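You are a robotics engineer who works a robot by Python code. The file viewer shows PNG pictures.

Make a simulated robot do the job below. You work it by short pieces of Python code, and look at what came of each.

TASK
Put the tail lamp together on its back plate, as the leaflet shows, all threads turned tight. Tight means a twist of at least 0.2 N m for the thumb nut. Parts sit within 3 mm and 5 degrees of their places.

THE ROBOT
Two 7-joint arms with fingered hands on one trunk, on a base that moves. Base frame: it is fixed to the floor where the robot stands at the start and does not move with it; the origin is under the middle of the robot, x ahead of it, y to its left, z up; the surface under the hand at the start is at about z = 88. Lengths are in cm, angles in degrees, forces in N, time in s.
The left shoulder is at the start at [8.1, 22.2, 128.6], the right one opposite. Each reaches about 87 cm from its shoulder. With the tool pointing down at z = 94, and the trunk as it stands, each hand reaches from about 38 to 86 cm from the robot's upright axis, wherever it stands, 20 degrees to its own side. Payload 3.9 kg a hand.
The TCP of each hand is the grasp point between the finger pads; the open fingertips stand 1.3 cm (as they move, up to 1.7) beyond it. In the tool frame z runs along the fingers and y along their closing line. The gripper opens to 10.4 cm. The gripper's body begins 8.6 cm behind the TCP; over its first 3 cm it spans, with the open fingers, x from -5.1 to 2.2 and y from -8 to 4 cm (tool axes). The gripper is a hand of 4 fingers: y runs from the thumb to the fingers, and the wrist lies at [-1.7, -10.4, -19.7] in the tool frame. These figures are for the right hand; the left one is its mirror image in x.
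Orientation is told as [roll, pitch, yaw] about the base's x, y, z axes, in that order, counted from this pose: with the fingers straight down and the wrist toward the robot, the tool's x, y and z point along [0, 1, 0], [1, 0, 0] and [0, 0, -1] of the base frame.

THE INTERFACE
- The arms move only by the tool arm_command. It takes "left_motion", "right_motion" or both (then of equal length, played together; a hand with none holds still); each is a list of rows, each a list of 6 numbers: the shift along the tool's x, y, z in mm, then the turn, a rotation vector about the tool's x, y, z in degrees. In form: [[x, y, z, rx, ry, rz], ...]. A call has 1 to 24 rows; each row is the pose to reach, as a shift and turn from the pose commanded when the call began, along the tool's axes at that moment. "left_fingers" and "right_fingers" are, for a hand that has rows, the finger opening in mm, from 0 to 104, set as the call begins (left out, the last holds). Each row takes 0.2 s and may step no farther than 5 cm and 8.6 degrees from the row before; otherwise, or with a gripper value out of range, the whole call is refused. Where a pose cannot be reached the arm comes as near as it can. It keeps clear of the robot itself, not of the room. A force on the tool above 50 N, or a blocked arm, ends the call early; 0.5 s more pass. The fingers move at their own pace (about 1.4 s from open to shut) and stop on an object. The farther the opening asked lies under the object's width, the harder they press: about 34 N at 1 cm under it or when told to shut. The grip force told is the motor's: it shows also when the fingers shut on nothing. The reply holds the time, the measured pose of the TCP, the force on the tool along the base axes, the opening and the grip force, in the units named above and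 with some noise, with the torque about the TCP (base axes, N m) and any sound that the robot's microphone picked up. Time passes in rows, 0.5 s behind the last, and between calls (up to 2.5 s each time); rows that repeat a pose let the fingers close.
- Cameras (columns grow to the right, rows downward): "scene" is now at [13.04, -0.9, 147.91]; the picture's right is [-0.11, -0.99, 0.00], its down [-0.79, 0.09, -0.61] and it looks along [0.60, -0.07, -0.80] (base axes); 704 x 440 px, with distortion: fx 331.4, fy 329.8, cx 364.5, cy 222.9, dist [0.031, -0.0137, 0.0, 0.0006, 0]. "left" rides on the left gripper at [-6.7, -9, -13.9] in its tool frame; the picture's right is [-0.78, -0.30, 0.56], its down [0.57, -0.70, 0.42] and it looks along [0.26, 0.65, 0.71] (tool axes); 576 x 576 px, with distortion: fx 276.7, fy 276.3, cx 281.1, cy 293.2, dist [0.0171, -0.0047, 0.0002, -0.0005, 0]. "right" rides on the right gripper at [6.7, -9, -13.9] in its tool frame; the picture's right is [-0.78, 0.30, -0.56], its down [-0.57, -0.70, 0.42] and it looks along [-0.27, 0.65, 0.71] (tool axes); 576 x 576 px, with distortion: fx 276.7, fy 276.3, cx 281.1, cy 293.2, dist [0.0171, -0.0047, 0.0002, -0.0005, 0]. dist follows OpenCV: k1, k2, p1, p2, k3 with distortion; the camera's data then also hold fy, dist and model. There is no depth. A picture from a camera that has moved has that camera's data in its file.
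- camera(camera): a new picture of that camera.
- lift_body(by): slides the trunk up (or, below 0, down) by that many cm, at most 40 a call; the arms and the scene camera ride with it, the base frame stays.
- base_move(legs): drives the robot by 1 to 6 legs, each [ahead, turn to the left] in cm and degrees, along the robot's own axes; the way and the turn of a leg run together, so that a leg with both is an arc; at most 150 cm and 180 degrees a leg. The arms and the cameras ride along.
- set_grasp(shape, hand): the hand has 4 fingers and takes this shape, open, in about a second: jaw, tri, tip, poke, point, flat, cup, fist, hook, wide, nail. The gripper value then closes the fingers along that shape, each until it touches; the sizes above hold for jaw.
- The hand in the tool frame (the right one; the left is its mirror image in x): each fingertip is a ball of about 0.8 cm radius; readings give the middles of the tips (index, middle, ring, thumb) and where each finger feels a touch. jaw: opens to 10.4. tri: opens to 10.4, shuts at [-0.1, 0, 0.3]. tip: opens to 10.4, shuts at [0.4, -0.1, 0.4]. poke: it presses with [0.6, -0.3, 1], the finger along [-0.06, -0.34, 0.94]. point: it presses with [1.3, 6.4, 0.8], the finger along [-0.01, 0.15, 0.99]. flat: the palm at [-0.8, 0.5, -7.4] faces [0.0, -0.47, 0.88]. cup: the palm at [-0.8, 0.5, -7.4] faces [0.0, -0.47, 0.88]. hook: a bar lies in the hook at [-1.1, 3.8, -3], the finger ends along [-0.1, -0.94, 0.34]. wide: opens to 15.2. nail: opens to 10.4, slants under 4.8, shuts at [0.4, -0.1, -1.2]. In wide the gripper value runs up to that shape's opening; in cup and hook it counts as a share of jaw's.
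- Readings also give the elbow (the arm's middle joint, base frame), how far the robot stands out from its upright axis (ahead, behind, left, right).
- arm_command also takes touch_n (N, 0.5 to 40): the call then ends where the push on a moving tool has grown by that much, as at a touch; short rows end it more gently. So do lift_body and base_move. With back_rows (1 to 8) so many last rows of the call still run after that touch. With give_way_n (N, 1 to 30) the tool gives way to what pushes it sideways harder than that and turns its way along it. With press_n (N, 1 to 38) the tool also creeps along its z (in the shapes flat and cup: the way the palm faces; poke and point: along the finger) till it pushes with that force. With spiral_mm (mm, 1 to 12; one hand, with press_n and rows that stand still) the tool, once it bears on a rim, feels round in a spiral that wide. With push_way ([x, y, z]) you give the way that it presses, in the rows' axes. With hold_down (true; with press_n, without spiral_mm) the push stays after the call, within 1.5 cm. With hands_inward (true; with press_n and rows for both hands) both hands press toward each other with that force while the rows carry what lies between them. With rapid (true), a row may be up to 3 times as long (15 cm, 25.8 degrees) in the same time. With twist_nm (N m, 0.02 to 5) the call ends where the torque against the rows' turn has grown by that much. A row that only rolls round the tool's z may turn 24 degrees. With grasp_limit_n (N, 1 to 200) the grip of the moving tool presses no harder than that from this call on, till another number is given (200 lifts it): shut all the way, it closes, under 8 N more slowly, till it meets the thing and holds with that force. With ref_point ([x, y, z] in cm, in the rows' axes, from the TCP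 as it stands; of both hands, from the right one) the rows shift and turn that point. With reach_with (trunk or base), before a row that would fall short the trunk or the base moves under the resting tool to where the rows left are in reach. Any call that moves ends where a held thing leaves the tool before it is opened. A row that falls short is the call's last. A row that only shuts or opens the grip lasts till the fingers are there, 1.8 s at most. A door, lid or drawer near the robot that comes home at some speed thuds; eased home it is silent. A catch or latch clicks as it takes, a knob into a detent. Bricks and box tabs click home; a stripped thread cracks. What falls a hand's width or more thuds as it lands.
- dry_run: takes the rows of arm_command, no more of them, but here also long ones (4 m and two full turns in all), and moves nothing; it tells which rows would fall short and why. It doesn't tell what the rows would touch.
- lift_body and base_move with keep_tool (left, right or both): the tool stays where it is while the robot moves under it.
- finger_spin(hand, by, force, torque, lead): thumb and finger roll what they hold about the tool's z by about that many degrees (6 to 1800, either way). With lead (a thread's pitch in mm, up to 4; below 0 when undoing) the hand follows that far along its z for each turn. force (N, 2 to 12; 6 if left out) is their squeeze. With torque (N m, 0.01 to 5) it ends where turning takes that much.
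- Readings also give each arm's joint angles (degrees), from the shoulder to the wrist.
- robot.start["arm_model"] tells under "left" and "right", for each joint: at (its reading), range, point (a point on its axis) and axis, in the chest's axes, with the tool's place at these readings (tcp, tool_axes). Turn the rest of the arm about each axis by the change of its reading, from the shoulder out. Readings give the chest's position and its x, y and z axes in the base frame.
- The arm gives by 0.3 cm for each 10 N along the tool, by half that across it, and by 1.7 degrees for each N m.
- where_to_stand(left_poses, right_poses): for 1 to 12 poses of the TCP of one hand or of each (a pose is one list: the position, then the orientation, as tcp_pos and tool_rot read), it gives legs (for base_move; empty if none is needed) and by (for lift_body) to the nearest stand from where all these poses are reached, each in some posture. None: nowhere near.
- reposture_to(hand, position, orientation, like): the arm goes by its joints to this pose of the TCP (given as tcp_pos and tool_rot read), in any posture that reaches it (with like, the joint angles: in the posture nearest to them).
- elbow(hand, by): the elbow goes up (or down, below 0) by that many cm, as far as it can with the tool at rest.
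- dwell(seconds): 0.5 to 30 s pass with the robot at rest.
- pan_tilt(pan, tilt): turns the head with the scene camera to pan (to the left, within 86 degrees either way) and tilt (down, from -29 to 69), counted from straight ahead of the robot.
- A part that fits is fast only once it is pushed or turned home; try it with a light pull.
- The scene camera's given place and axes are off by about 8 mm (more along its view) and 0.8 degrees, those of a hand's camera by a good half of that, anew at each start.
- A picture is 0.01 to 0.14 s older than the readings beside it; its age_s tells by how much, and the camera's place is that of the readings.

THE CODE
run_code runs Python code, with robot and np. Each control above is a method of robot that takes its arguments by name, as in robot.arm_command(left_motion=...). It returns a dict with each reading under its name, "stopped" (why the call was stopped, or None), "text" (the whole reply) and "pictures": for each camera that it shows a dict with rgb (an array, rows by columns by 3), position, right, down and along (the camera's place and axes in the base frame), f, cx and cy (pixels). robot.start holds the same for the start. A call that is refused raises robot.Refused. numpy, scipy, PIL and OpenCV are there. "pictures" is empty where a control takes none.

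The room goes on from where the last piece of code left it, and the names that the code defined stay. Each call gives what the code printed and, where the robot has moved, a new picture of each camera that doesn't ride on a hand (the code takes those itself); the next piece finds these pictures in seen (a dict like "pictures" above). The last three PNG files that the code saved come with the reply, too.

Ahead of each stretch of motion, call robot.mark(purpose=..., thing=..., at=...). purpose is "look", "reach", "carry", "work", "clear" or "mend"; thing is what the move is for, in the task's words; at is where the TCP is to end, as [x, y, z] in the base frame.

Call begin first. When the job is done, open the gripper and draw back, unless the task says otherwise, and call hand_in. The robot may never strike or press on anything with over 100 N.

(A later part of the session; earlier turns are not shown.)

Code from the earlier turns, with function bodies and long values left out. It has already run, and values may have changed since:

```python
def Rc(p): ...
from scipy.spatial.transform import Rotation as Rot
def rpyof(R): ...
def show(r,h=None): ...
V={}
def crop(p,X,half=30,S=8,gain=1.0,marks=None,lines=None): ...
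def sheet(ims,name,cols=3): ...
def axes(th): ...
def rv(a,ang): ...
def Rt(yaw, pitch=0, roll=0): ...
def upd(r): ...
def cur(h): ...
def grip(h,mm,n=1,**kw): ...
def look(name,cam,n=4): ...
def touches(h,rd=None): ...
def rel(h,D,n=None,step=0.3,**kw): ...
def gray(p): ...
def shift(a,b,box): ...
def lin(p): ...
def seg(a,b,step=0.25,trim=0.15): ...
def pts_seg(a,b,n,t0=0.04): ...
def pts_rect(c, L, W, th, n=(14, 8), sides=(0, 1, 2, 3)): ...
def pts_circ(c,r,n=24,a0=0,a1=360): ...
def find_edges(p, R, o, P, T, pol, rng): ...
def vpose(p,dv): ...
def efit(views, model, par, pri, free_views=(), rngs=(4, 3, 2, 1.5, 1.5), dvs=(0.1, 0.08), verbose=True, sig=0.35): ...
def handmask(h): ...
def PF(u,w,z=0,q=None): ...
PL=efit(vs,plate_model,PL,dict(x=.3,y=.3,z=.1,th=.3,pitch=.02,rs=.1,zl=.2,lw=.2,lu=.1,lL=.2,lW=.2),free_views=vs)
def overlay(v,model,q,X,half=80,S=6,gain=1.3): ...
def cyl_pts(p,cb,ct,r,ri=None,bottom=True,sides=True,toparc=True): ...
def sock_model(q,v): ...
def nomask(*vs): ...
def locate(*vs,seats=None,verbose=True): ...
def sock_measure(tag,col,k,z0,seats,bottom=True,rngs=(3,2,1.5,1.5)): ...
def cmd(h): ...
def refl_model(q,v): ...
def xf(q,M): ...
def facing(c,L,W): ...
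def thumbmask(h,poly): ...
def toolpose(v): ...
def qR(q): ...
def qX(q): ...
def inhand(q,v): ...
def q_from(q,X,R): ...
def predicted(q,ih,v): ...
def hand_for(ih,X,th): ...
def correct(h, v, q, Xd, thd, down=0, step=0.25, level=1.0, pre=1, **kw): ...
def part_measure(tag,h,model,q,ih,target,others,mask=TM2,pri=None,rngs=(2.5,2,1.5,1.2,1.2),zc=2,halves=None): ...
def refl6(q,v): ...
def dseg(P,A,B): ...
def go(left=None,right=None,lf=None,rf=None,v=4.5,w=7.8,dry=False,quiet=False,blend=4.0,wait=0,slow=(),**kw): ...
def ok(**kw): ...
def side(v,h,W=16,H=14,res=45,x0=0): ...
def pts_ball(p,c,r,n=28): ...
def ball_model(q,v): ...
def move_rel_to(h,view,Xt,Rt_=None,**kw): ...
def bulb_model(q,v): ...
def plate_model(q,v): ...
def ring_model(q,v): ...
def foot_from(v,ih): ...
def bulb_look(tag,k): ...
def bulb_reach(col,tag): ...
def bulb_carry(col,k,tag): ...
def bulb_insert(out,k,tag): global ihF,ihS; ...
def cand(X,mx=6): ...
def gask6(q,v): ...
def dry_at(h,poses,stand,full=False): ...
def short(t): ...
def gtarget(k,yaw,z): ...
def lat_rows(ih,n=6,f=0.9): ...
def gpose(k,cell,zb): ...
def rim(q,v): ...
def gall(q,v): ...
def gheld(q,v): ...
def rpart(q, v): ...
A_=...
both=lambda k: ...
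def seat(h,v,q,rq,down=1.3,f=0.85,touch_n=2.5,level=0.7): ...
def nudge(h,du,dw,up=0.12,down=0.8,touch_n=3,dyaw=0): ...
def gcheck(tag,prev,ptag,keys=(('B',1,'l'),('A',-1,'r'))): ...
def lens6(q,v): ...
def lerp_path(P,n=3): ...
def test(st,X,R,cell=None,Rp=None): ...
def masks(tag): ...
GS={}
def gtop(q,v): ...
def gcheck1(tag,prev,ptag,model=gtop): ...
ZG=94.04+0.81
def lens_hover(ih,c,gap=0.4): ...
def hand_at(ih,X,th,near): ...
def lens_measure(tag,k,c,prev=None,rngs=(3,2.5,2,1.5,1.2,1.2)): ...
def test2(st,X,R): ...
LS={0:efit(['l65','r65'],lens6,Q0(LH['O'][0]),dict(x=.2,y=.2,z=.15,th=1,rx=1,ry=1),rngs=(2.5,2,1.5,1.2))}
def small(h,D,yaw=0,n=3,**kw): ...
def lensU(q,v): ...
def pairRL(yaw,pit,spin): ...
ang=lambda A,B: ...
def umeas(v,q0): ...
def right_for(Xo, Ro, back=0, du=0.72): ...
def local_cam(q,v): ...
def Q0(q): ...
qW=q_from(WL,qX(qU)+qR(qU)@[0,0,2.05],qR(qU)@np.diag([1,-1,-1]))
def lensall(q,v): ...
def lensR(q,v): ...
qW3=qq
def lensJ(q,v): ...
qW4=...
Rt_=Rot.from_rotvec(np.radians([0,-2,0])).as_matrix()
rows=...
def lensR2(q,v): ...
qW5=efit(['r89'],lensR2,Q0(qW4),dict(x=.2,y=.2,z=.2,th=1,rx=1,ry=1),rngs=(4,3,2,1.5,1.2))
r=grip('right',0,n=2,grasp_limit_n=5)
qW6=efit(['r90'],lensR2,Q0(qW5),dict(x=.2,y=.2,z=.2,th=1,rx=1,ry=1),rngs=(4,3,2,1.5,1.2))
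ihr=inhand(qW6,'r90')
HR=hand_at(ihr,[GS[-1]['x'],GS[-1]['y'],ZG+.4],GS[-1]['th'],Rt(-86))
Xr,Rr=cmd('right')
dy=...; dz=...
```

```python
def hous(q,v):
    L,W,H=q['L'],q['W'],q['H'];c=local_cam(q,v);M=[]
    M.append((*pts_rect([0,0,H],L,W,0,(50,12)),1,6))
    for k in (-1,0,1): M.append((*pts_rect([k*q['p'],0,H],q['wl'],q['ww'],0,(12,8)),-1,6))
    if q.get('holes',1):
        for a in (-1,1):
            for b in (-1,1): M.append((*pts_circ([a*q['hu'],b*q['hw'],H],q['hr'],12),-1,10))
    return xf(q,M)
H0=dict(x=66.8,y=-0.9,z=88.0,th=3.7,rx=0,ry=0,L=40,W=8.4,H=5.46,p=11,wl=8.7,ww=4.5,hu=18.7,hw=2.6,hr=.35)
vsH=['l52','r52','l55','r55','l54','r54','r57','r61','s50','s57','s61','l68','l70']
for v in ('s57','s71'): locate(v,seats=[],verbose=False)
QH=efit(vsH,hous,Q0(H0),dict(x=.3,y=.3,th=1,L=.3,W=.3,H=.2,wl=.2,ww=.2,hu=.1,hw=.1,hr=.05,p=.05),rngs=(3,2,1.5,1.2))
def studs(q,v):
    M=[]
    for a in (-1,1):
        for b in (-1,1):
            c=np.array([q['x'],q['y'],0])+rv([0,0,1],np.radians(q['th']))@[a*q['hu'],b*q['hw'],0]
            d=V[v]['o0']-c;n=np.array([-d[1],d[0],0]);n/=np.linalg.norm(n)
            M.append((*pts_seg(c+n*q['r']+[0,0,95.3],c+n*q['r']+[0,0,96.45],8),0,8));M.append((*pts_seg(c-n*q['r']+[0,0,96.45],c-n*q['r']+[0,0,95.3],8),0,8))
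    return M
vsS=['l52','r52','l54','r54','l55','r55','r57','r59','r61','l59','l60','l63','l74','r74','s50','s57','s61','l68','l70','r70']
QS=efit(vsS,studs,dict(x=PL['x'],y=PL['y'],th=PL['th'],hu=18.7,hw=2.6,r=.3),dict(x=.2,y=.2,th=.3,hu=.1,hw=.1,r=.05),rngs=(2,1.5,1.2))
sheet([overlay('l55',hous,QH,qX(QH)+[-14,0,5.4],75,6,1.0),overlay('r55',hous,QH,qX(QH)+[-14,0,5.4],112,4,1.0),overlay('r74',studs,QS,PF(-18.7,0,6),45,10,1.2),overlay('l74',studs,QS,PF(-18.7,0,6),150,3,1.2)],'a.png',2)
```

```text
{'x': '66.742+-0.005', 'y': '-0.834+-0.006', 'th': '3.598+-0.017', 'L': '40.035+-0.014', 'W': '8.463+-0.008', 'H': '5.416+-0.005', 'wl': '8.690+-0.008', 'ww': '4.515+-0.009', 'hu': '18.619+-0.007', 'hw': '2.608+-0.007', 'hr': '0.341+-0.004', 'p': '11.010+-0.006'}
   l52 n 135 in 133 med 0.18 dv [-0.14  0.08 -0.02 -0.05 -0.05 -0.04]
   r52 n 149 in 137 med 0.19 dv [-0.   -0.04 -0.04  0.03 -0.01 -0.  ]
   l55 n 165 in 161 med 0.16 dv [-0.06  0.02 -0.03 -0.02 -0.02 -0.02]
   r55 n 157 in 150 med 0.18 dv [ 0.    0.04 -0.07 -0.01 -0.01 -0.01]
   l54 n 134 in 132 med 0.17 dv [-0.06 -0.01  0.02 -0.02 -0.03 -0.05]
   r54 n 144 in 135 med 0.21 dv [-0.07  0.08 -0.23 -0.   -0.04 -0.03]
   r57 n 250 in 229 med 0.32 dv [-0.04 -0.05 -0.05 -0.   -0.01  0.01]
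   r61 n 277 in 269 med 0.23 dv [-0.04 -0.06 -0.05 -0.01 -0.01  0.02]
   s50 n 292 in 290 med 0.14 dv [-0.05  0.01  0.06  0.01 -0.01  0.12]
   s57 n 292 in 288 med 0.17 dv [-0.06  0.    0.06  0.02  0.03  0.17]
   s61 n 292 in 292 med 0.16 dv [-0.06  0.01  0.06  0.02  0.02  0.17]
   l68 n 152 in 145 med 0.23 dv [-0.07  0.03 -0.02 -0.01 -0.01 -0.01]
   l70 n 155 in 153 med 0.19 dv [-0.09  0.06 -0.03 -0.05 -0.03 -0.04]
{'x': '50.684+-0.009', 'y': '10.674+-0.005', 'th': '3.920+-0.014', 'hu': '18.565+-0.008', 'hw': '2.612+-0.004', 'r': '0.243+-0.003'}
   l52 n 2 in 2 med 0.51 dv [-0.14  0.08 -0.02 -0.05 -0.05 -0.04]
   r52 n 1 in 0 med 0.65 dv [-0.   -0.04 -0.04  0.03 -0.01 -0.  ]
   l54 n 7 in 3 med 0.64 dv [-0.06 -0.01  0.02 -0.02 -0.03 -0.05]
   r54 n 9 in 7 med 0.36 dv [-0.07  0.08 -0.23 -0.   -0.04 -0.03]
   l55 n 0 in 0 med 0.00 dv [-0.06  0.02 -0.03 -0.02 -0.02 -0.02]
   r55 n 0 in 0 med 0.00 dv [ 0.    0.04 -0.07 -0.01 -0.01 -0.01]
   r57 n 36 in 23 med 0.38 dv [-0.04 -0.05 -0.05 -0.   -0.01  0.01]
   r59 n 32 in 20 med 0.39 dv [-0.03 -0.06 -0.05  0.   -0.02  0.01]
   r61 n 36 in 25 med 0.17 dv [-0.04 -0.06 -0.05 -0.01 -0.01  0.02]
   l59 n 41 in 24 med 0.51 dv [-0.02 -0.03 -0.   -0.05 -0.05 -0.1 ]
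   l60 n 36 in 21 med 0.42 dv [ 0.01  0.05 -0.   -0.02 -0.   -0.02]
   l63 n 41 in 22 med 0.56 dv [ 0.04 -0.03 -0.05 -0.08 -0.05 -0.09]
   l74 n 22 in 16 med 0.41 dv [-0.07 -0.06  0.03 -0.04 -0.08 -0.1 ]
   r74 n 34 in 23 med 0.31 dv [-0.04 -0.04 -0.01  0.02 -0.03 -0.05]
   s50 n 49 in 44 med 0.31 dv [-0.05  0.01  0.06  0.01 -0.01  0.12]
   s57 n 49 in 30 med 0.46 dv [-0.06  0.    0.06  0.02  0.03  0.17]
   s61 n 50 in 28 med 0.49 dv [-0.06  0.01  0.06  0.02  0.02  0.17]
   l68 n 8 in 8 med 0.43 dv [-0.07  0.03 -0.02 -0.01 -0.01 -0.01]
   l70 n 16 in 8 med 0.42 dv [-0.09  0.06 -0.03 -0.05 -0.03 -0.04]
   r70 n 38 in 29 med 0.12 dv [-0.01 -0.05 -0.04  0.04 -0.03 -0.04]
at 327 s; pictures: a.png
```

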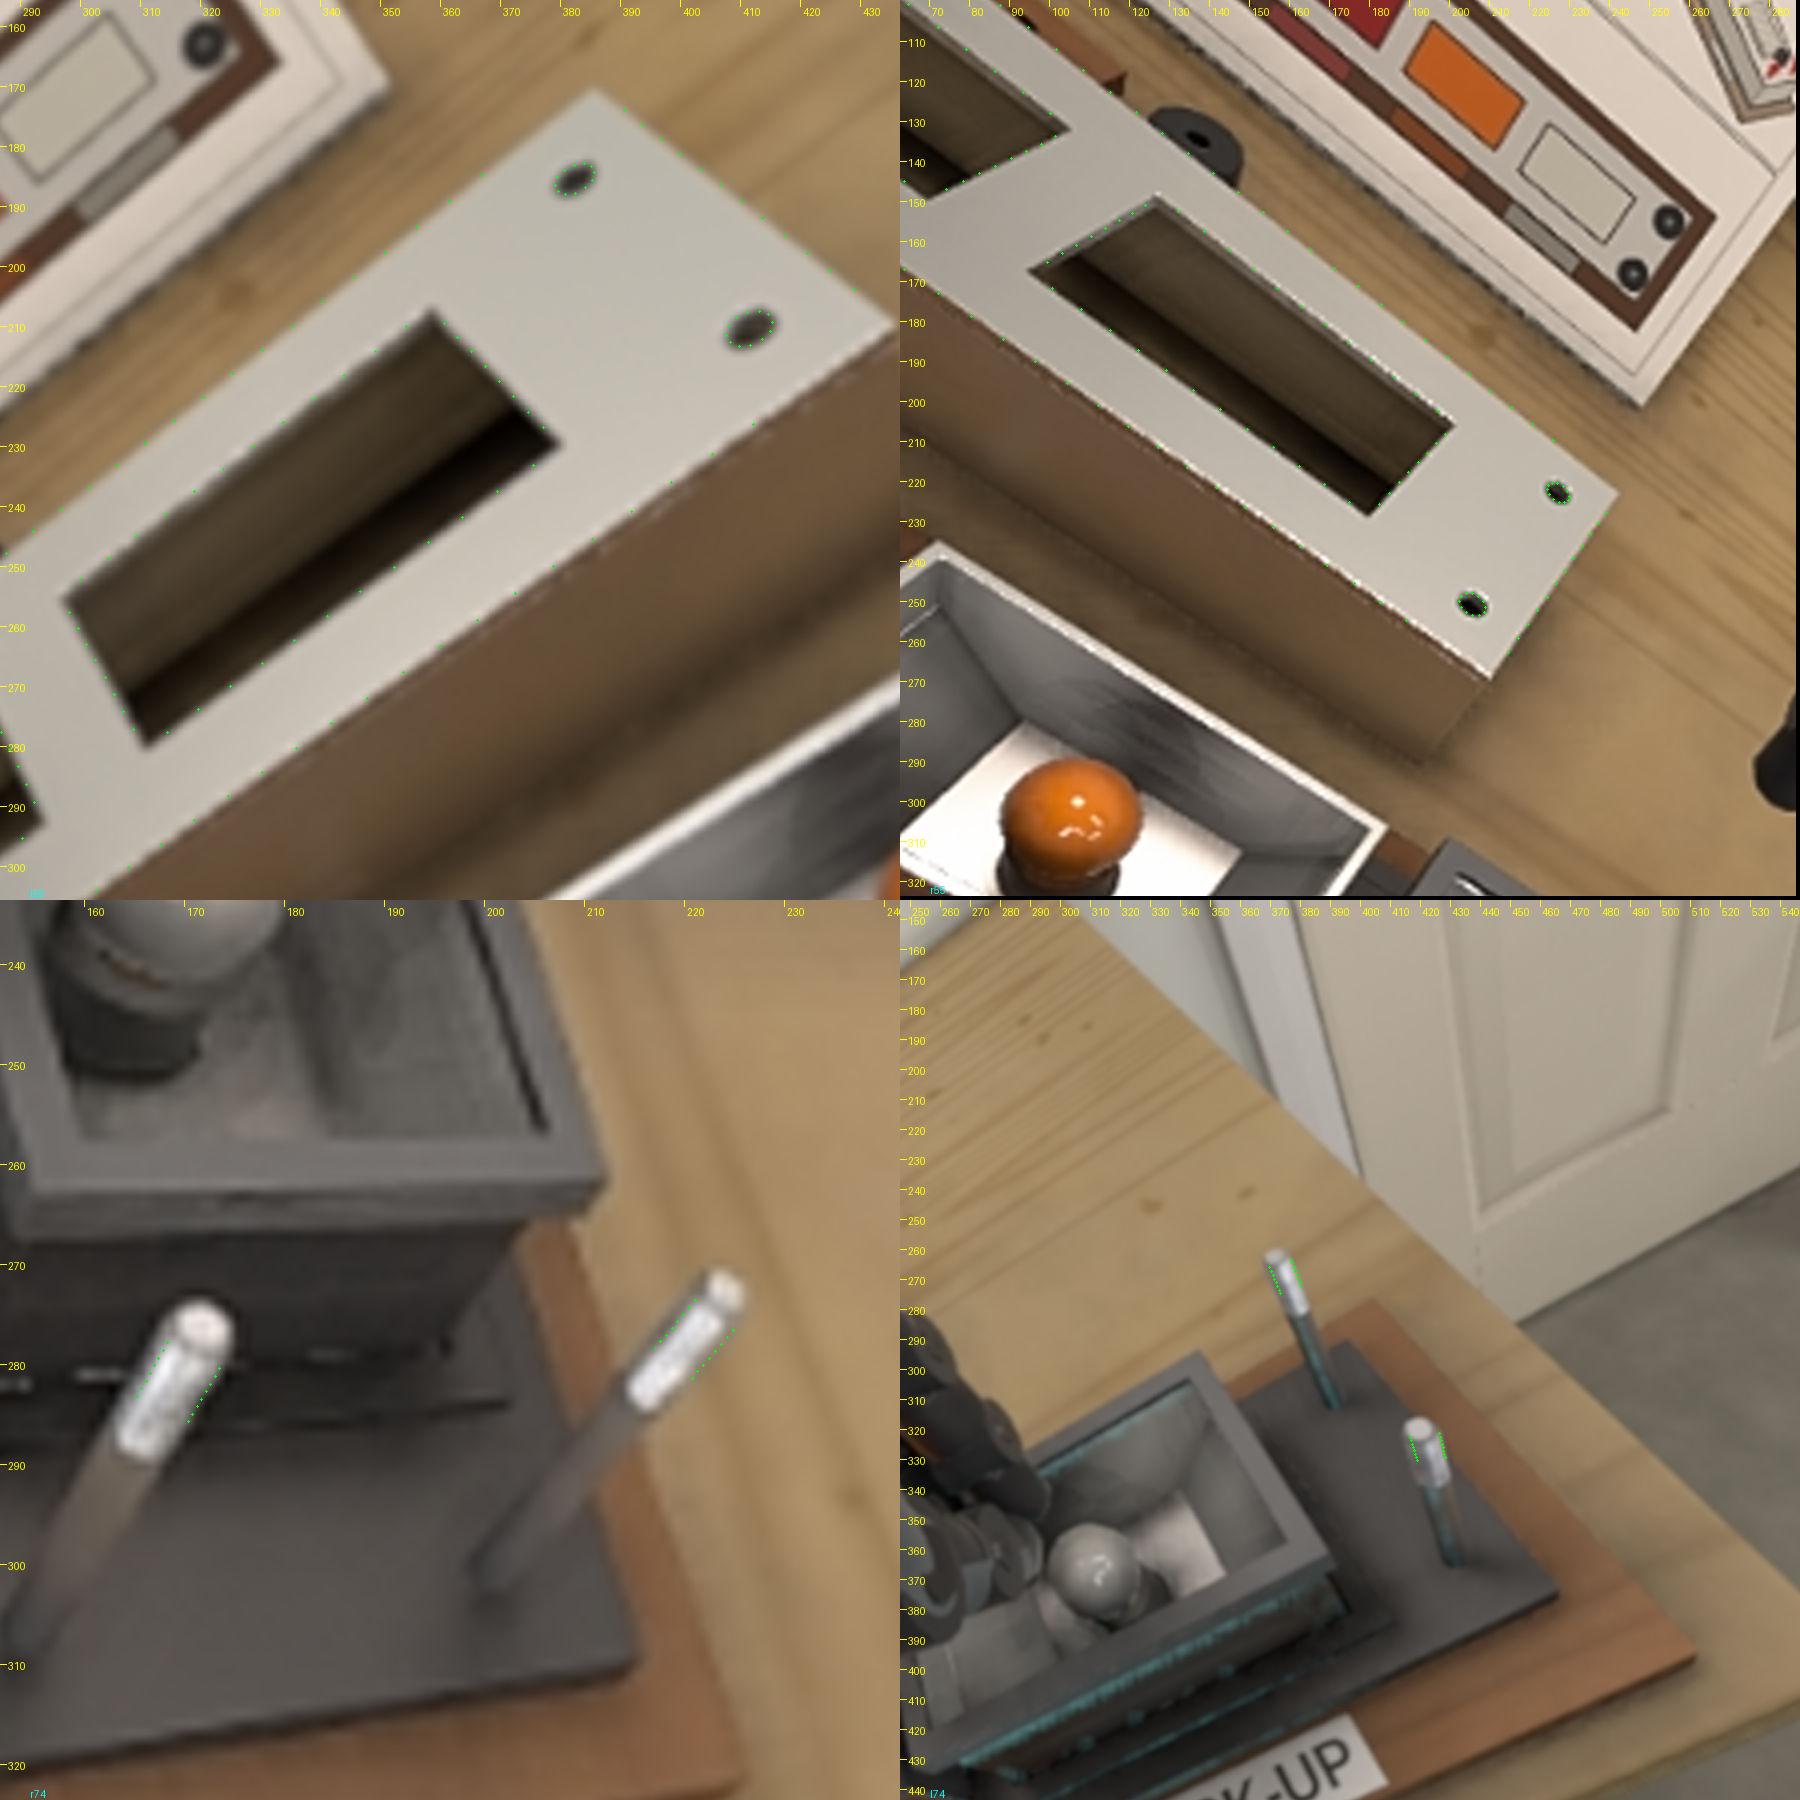

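```python
Xl,Rl=cmd('left')
r=go(left=[(Xl-Rl[:,2]*5,Rl)],lf=72,wait=2,v=2.5);show(r,'right')
look('r91','right',6);masks('91')
qW7=efit(['r91'],lens6,Q0({**qW6,'pol':0}),dict(x=.2,y=.2,z=.2,th=2,rx=2,ry=2),rngs=(3,2,1.5,1.2))
ihr=inhand(qW7,'r91');print('fit in right tool',ihr[0],Rot.from_matrix(ihr[1]).as_euler('zyx',degrees=True))
sheet([overlay('r91',lens6,qW7,qX(qW),75,6,1.2)],'a.png',1)
```

```text
{'clock': 329.6, 'stopped': None, 'robot x, y, heading': [58.3, 52.62, -85.6], 'chest position': [58.44, 52.5, 133.87]}
left pos [ 61.     1.77 110.5 ] rot [162.1  60.7 154.6] F [ 1.   0.9 -0.6] T [0.03 0.   0.02] gap 7.25 grip 0.0 q [ 23.5  26.5 -19.7  91.4 112.5 -82.3 113.7]
  > right_touch: [[1.0, 1.97, 0.45], [-1.11, 2.1, 0.54], -, [-0.11, -2.43, 0.25]]
  > left joints allow a turn about the tool's z of: [120.0, -60.0]
  > stops so far: 1
6 rows; off by {'left': array([-0.02, -0.04, -0.04])} elbows [93.17, 33.56, 111.19] [30.73, 35.83, 106.5]
{'clock': 329.6, 'stopped': None, 'robot x, y, heading': [58.3, 52.62, -85.6], 'chest position': [58.44, 52.5, 133.87]}
right pos [ 55.58  -0.69 112.86] rot [ 20.7 -64.3 -26.6] F [-0.3  0.7  0.6] T [ 0.02 -0.03 -0.03] gap 3.94 grip 4.7 q [  8.4  12.9   6.3 103.3 109.7 -72.7 -61.1]
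  > right_touch: [[1.0, 1.97, 0.45], [-1.11, 2.1, 0.54], -, [-0.11, -2.43, 0.25]]
  > left joints allow a turn about the tool's z of: [120.0, -60.0]
  > stops so far: 1
{'x': '57.430+-0.121', 'y': '-0.451+-0.028', 'z': '111.881+-0.036', 'th': '75.054+-1.154', 'rx': '-5.220+-1.077', 'ry': '-64.543+-1.535'}
   r91 n 38 in 34 med 0.08 dv None
fit in right tool [ 0.61 -0.    2.28] [   1.03   -1.05 -178.52]
at 330 s; pictures: scene, a.png
```

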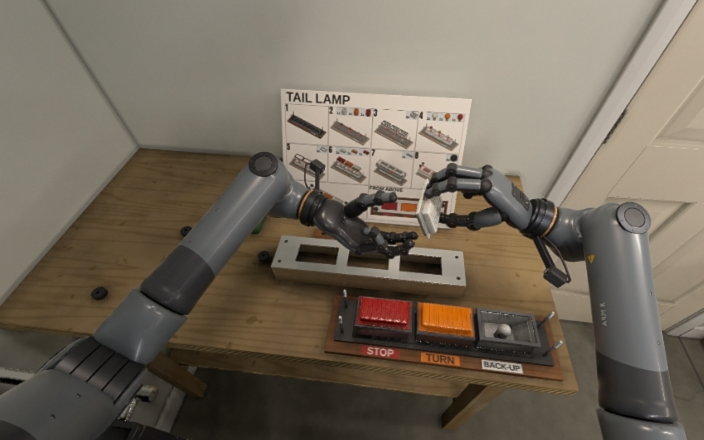

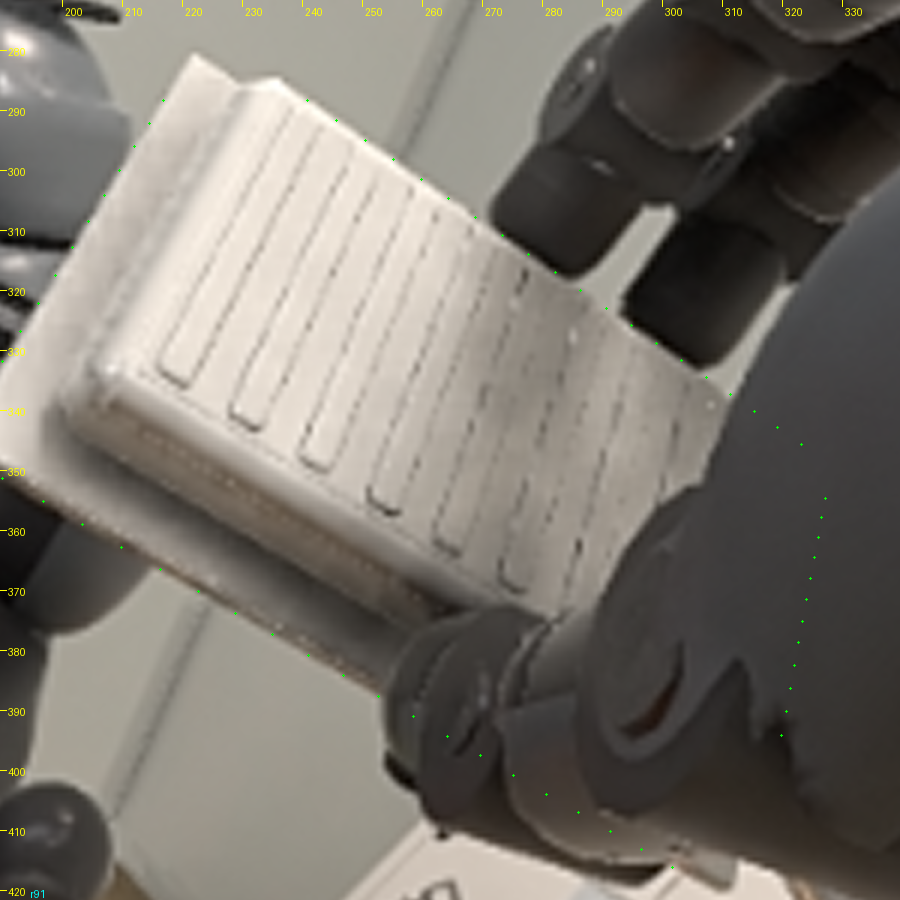

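```python
HR=hand_at(ihr,[GS[-1]['x'],GS[-1]['y'],ZG+.4],GS[-1]['th'],Rt(-86));print(HR[0],rpyof(HR[1]))
Xr,Rr=cmd('right');Xl,Rl=cmd('left');dy,dz=6,4.5
wr=[(Xr-Rr[:,2]*3,Rr,2),(HR[0]+[3,-dy-3,dz+4],Rt(-60,20),5),(HR[0]+[0,-dy/3,dz-1.5],HR[1],2),(HR[0]+[0,0,1.2],HR[1],1),HR]
UHs,WHs=axes(QH['th']);RHs=Rt(QH['th']-90);LW=np.array([QH['x'],QH['y'],99.])+UHs*12
m=Rot.from_matrix(Rl.T@RHs).as_rotvec();print(np.degrees(np.linalg.norm(m)))
wl=[((72,1,109),Rl@Rot.from_rotvec(m*.5).as_matrix(),5),(LW,RHs)]
if ok(left=wl,right=wr+[(HR[0]-[0,0,1.2],HR[1])]) and ok(left=wl,right=wr):
    robot.mark(purpose='carry',thing='white lens',at=(HR[0]-[0,0,.8]).round(1).tolist())
    r=go(left=wl,right=wr,lf=104,v=3.5,slow=['right'])
    if not r['stopped']:
        look('r92','right',8);look('s92','scene',8);masks('92');locate('r92','s92',seats=[])
        q0=predicted(qW7,ihr,'r92')
        q=efit(['r92'],lens6,{**q0,'pol':1},dict(x=.2,y=.2,z=.1,th=1,rx=1,ry=1),rngs=(3,2,1.5,1.2))
        print('pred-fit',qX(q0)-qX(q),'lens vs gasket',A_@(qX(q)-qX(GS[-1])),'yaw',(q['th']-GS[-1]['th']+90)%180-90,'gap',q['z']-ZG)
        m_=lambda q_,v:lens6(q,v)+gtop(GS[-1],v)
        sheet([overlay('r92',m_,q,(245,345),75,6,1.3),overlay('s92',m_,q,qX(q),45,10,1.3)],'a.png',2)
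```

```text
[39.21  9.95 97.54] [ -1.06  -1.48 -87.84]
137.80067769195946
20 rows: every row is in reach
left fingertips at the last pose, as now bent (base frame): [[77.9, -4.5, 98.6], [80.1, -4.4, 98.6], [81.7, 0.8, 104.4], [78.4, 4.4, 98.7]]
right fingertips at the last pose, as now bent (base frame): [[40.2, 7.4, 96.0], [38.2, 7.2, 96.0], [36.3, 10.5, 102.6], [39.0, 12.9, 96.0]]
20 rows: every row is in reach
left fingertips at the last pose, as now bent (base frame): [[77.9, -4.5, 98.6], [80.1, -4.4, 98.6], [81.7, 0.8, 104.4], [78.4, 4.4, 98.7]]
right fingertips at the last pose, as now bent (base frame): [[40.2, 7.4, 97.2], [38.2, 7.2, 97.2], [36.3, 10.5, 103.8], [39.0, 12.9, 97.2]]
{'clock': 334.6, 'stopped': None, 'robot x, y, heading': [58.3, 52.62, -85.6], 'chest position': [58.43, 52.47, 133.87]}
left pos [78.68 -0.16 98.9 ] rot [ -0.2  -0.1 -86.5] F [-0.4  0.5  0.2] T [0.   0.02 0.01] gap 9.36 grip 0.0 q [ 26.2  55.5 -52.2 119.6  19.8 -69.1  66.5]
right pos [39.23  9.85 97.49] rot [ -0.9  -1.4 -87.7] F [ 0.4 -0.7  0.3] T [0.01 0.01 0.02] gap 3.77 grip 5.2 q [-24.1  13.6 -19.4 136.3  -8.  -73.6  20. ]
  > right_touch: [[0.87, 1.99, 0.58], [-1.04, 1.97, 0.47], -, [0.03, -2.46, 0.37]]
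  > left joints allow a turn about the tool's z of: [230.0, -60.0]
  > right joints allow a turn about the tool's z of: [40.0, -260.0]
  > stops so far: 1
23 rows; off by {'left': array([-0.04, -0.08, -0.1 ]), 'right': array([ 0.02, -0.1 , -0.05])} elbows [103.69, 36.0, 119.01] [30.78, 53.32, 106.95]
{}
   r92 n 71 in 71 med 0.17 dv [ 0.01  0.02 -0.04  0.01 -0.01 -0.01]
   s92 n 116 in 89 med 0.27 dv [-0.06 -0.01  0.04  0.02 -0.01  0.1 ]
{'x': '39.737+-0.013', 'y': '10.117+-0.050', 'z': '95.375+-0.058', 'th': '2.644+-0.319', 'rx': '0.325+-0.837', 'ry': '-0.112+-0.549'}
   r92 n 40 in 37 med 0.07 dv [ 0.01  0.02 -0.04  0.01 -0.01 -0.01]
pred-fit [-0.03 -0.02  0.05] lens vs gasket [-0.04  0.2 ] yaw -0.5231051849813042 gap 0.5248875803193016
at 340 s; pictures: scene, a.png
```

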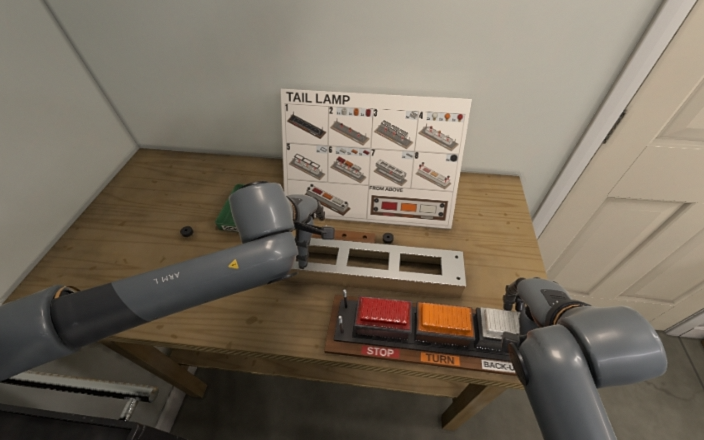

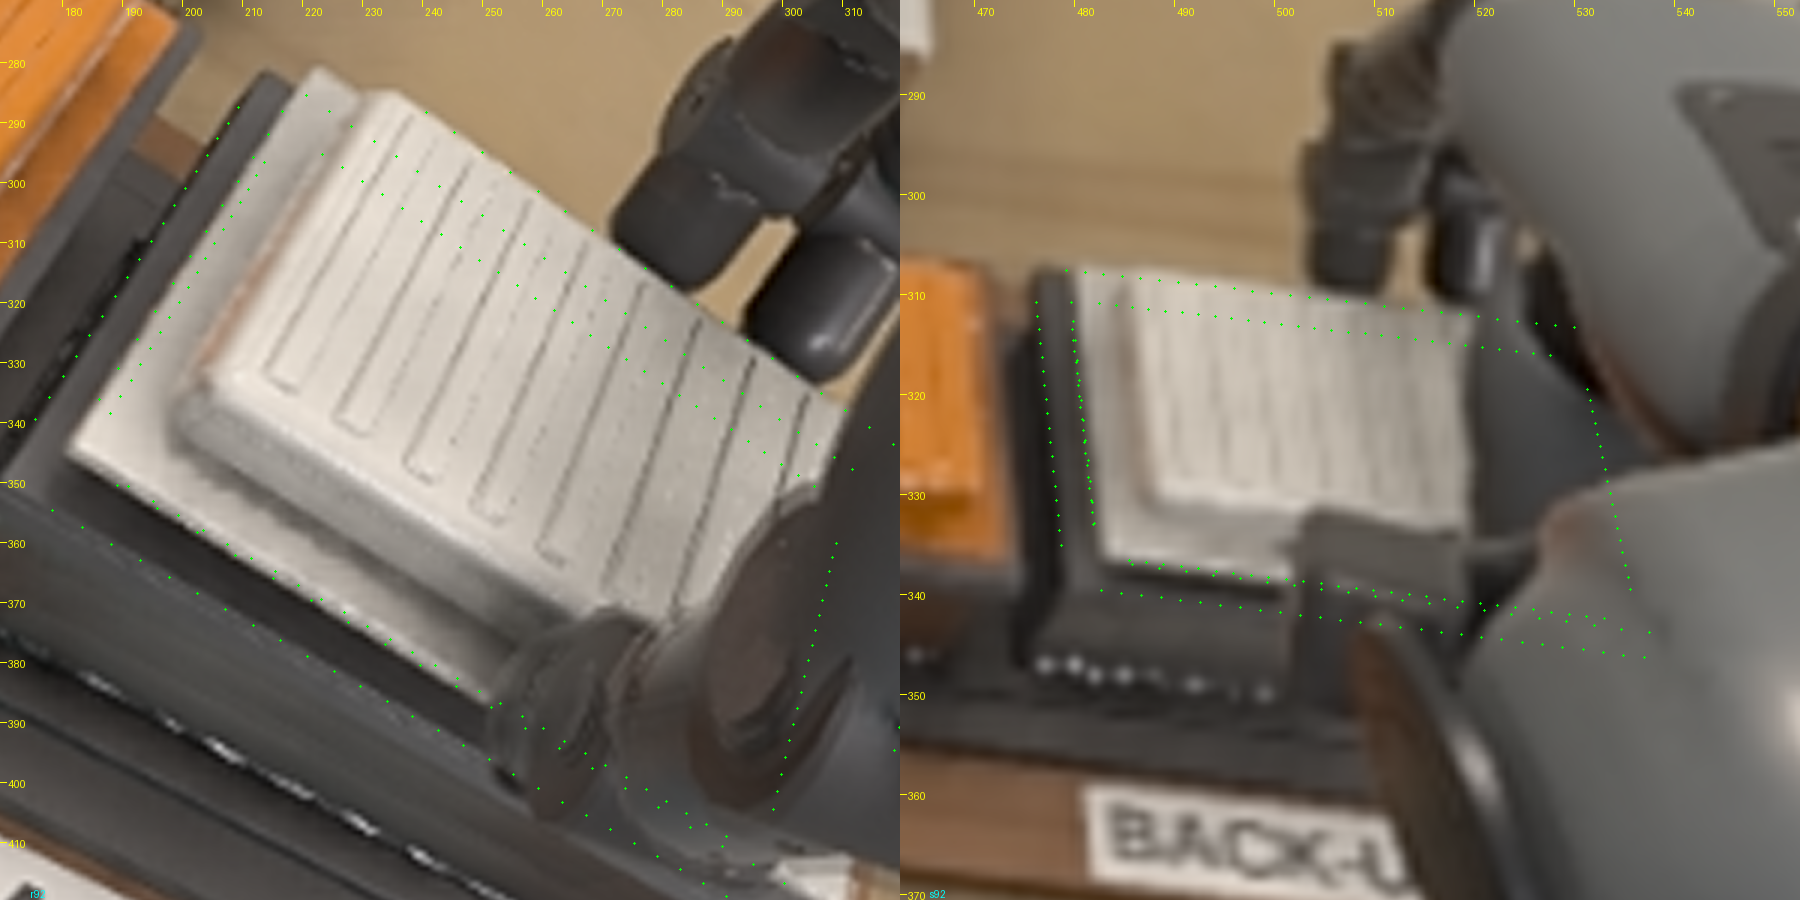

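```python
def loc2(*vs):
    efit(list(vs),lambda q,v:plate_model(PL,v)+hous(QH,v),PL,{},free_views=list(vs),dvs=(0.15,0.1))
loc2('r92')
print(toolpose('r92')[0],cur('right')[0],cmd('right')[0])
q0=predicted(qW7,ihr,'r92')
def lensRS(q,v):
    if v[0]=='r': return lens6(q,v)
    return xf(q,[(*pts_seg([4.8,-2.4,q['hs']],[4.8,2.4,q['hs']],12),0,8),(*pts_seg([4.5,2.7,q['hs']],[2,2.7,q['hs']],8),0,8)])
q=efit(['r92','s92'],lensRS,{**q0,'pol':1},dict(x=.2,y=.2,z=.1,th=1,rx=1,ry=1),rngs=(3,2,1.5,1.2))
print('pred-fit',qX(q0)-qX(q),'lens vs gasket',A_@(qX(q)-qX(GS[-1])),'yaw',(q['th']-GS[-1]['th']+90)%180-90,'gap',q['z']-ZG)
gq=efit(['r92'],lambda q,v:xf(q,[(*pts_seg([5.11,-2.8,.81],[5.11,2.8,.81],16),0,2),(*pts_seg([4.8,3.01,.81],[0.8,3.01,.81],16),0,2)]),Q0(GS[-1]),dict(x=.1,y=.1,th=.2),rngs=(2,1.5,1.2));print('gasket in this view vs stored',A_@(qX(gq)-qX(GS[-1])))
sheet([overlay('r92',m_,q,(225,330),56,8,1.8),overlay('r92',hous,QH,(150,150),150,3,1.2)],'a.png',2)
```

```text
{}
   r92 n 223 in 215 med 0.19 dv [-0.02  0.05  0.01  0.03  0.02 -0.02]
[39.12 10.12 97.67] [39.23  9.85 97.49] [39.21  9.94 97.54]
{'x': '39.725+-0.013', 'y': '10.117+-0.049', 'z': '95.331+-0.058', 'th': '2.671+-0.321', 'rx': '0.424+-0.827', 'ry': '-0.180+-0.548'}
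   r92 n 40 in 37 med 0.08 dv [-0.02  0.05  0.01  0.03  0.02 -0.02]
   s92 n 20 in 18 med 0.47 dv [-0.06 -0.01  0.04  0.02 -0.01  0.1 ]
pred-fit [-0.03 -0.02  0.05] lens vs gasket [-0.05  0.2 ] yaw -0.49664330515913946 gap 0.4805460782608719
{'x': '39.751+-0.010', 'y': '9.881+-0.011', 'th': '3.153+-0.171'}
   r92 n 32 in 26 med 0.04 dv [-0.02  0.05  0.01  0.03  0.02 -0.02]
gasket in this view vs stored [-0.04 -0.03]
at 343 s; pictures: scene, a.png
```

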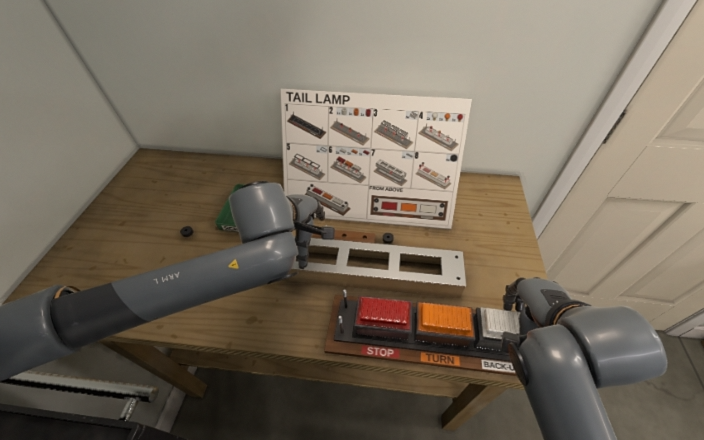

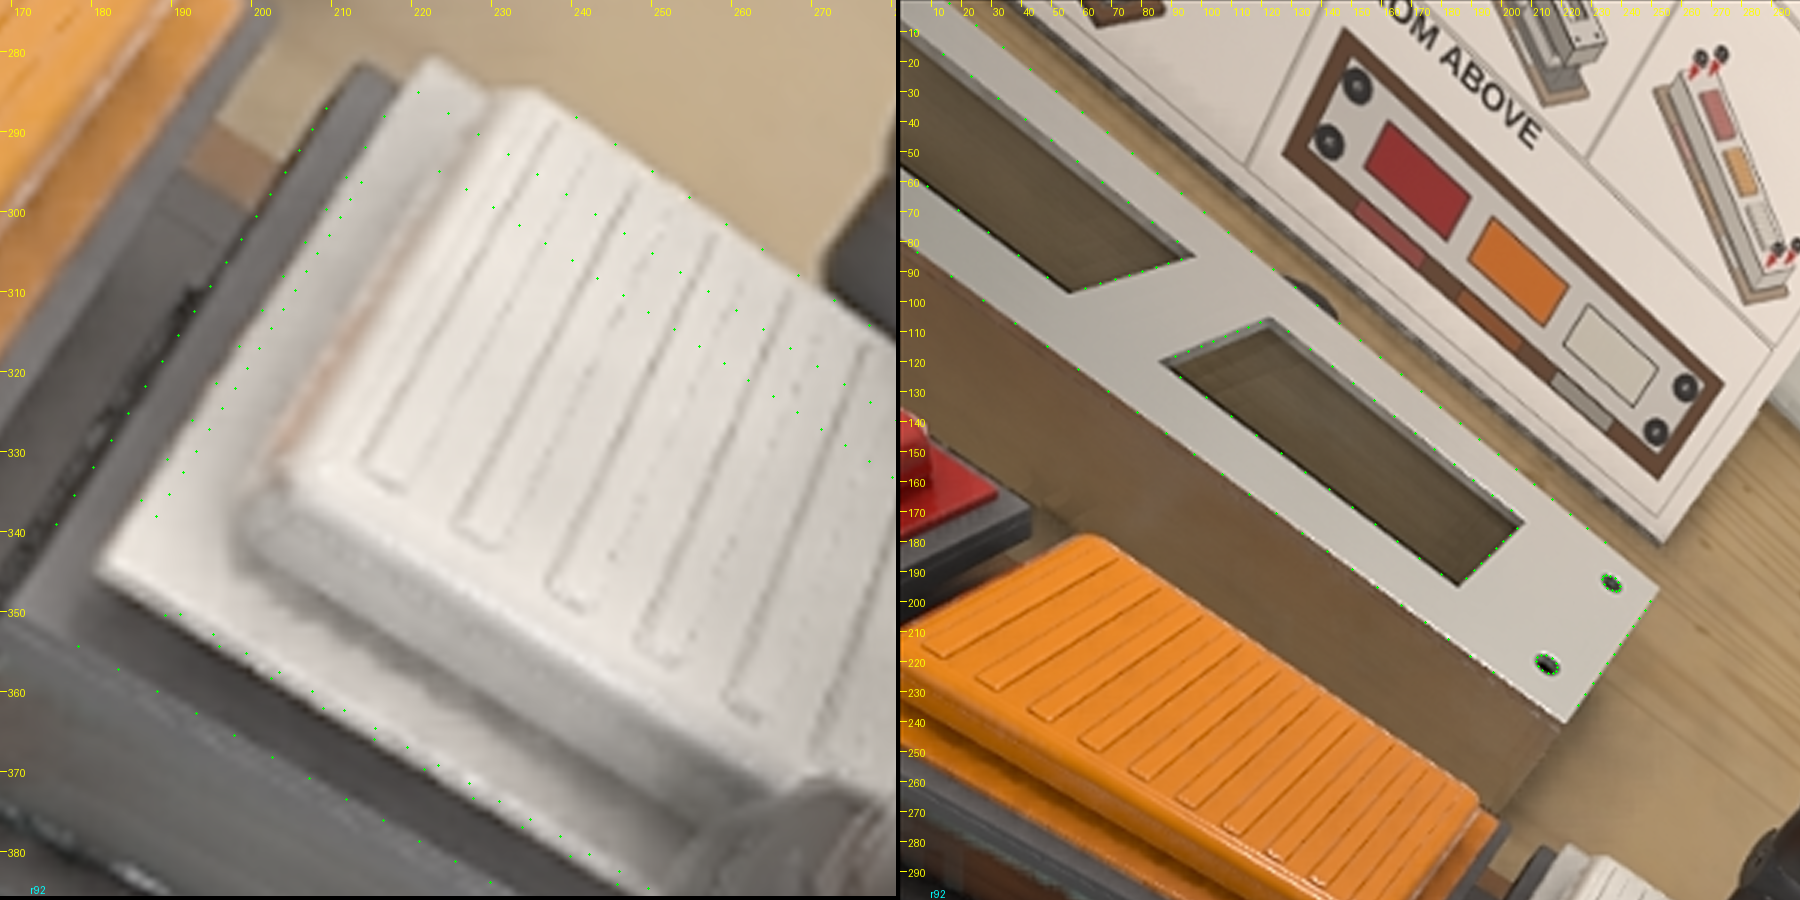

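```python
r=seat('right','r92',q,gq,down=1.3,f=0.8,level=0.3,touch_n=3)
look('r93','right',8);look('s93','scene',8);masks('93');loc2('r93');locate('s93',seats=[],verbose=False)
q2=efit(['r93','s93'],lensRS,predicted(q,inhand(q,'r92'),'r93'),dict(x=.2,y=.2,z=.1,th=1,rx=1,ry=1),rngs=(3,2,1.5,1.2))
print('lens vs gasket',A_@(qX(q2)-qX(gq)),'yaw',(q2['th']-GS[-1]['th']+90)%180-90,'gap',q2['z']-ZG)
sheet([overlay('r93',lens6,q2,(245,340),75,6,1.6),crop(V['s93'],PF(-8,0,5),45,10,1.3)],'a.png',2)
```

```text
{'clock': 347.8, 'stopped': "stopped in row 9 (right hand): the force on the tool changed by as much as was asked; the commanded pose now lies on the row's line, as far along as the tool got", 'robot x, y, heading': [58.3, 52.62, -85.6], 'chest position': [58.44, 52.52, 133.87]}
right pos [39.24  9.82 96.58] rot [ -0.9  -1.4 -87.6] F [ 0.2 -0.5 -0.3] T [ 0.   -0.01 -0.02] gap 3.87 grip 5.2 q [-24.3  13.5 -19.4 134.6  -8.2 -71.8  20.1]
  > right_touch: [[0.89, 1.99, 0.38], [-1.14, 1.96, 0.32], -, [-0.06, -2.35, 0.33]]
  > right joints allow a turn about the tool's z of: [40.0, -260.0]
  > stops so far: 1
  > stopped in row 9 (right hand): the force on the tool changed by as much as was asked; the commanded pose now lies on the row's line, as far along as the tool got
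{}
   r93 n 216 in 206 med 0.18 dv [-0.02  0.01 -0.21  0.07  0.03 -0.01]
{'x': '39.733+-0.015', 'y': '9.769+-0.053', 'z': '94.266+-0.061', 'th': '2.322+-0.351', 'rx': '1.175+-0.812', 'ry': '-0.531+-0.553'}
   r93 n 40 in 36 med 0.10 dv [-0.02  0.01 -0.21  0.07  0.03 -0.01]
   s93 n 20 in 16 med 0.34 dv [-0.06 -0.02  0.04  0.02 -0.01  0.09]
lens vs gasket [-0.03 -0.11] yaw -0.8454137681572576 gap -0.5843503096245684
at 353 s; pictures: scene, a.png
```

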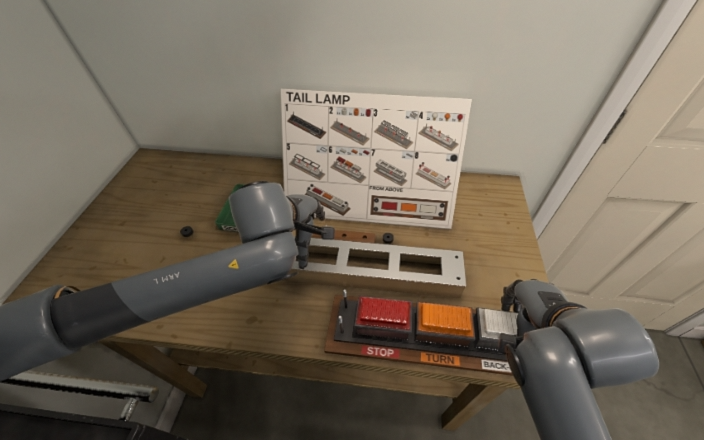

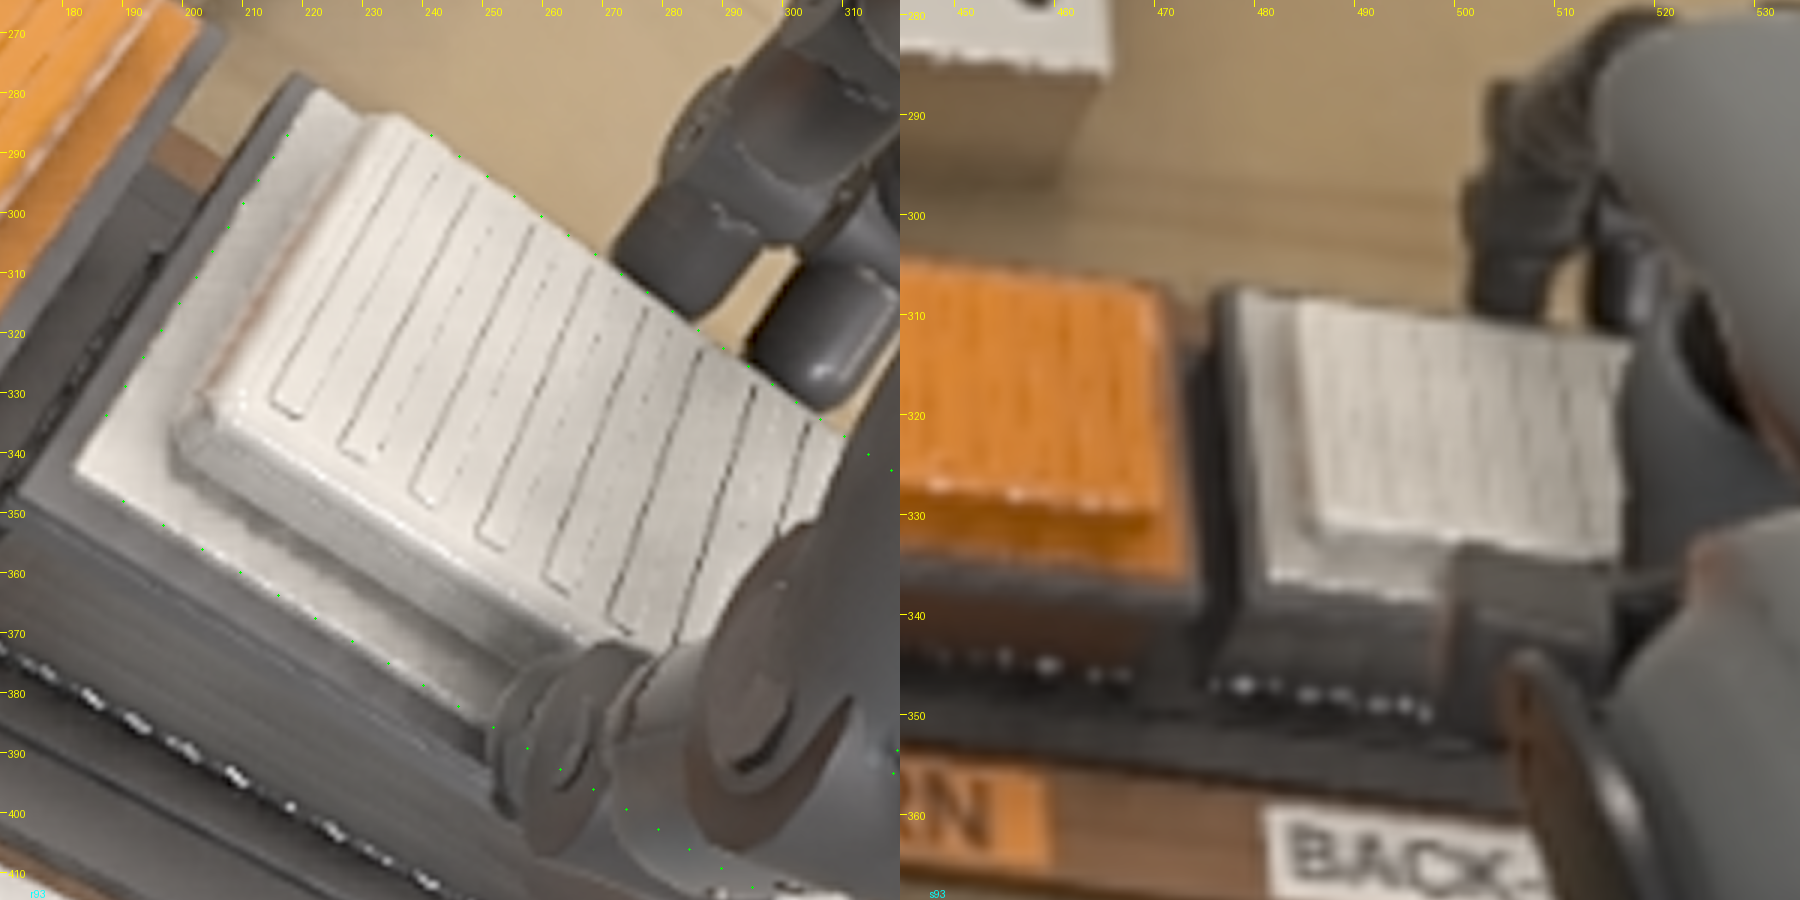

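```python
Xr,Rr=cmd('right')
robot.mark(purpose='clear',thing='white lens',at=(Xr+[0,0,4]).round(1).tolist())
r=go(right=[(Xr+[0,0,4],Rr)],rf=54,wait=2,v=3.2)
look('r94','right',8);look('s94','scene',8);masks('94');loc2('r94');locate('s94',seats=[],verbose=False)
LS[-1]=efit(['r94','s94'],lensRS,Q0(q2),dict(x=.2,y=.2,z=.1,th=1,rx=1,ry=1),rngs=(3,2,1.5,1.2))
print('lens vs cell',A_@(qX(LS[-1])-PF(-11,0,0)),'gap',LS[-1]['z']-ZG)
ims=[overlay('r94',lens6,LS[-1],qX(LS[-1]),75,4,1.6)]
SV={(-1,1):['r74','l74','l59','r61'],(-1,-1):['r74','l74','l59','r61'],(1,1):['l61','l62','l59','s57'],(1,-1):['l61','l62','r61','s57']}
for (a,b),vs in SV.items():
    ims+=[crop(V[v],PF(a*18.62,b*2.61,6.6),10,15,1.0,marks=[PF(a*18.62,b*2.61,6.67)]) for v in vs]
sheet(ims[1:],'b.png',4);ims[0].save('a.png')
```

```text
{'clock': 359.5, 'stopped': None, 'robot x, y, heading': [58.3, 52.62, -85.6], 'chest position': [58.42, 52.5, 133.87]}
right pos [ 39.19   9.86 100.56] rot [ -0.9  -1.4 -87.3] F [-0.7 -0.5 -0.3] T [0.   0.04 0.02] gap 5.43 grip 0.1 q [-21.6  13.8 -18.5 140.   -6.5 -79.4  19. ]
  > right joints allow a turn about the tool's z of: [50.0, -260.0]
  > stops so far: 1
5 rows; off by {'right': array([-0.03,  0.11,  0.03])} elbows [103.69, 36.0, 119.01] [30.3, 52.11, 106.74]
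{}
   r94 n 228 in 220 med 0.15 dv [-0.06  0.07 -0.02  0.07 -0.01 -0.02]
{'x': '39.746+-0.015', 'y': '9.869+-0.042', 'z': '94.381+-0.057', 'th': '2.599+-0.322', 'rx': '0.860+-0.873', 'ry': '-0.534+-0.608'}
   r94 n 48 in 47 med 0.11 dv [-0.06  0.07 -0.02  0.07 -0.01 -0.02]
   s94 n 20 in 18 med 0.29 dv [-0.05 -0.    0.05  0.02 -0.    0.12]
lens vs cell [-0.07 -0.05] gap -0.4688004840407274
at 365 s; pictures: scene, b.png, a.png
```

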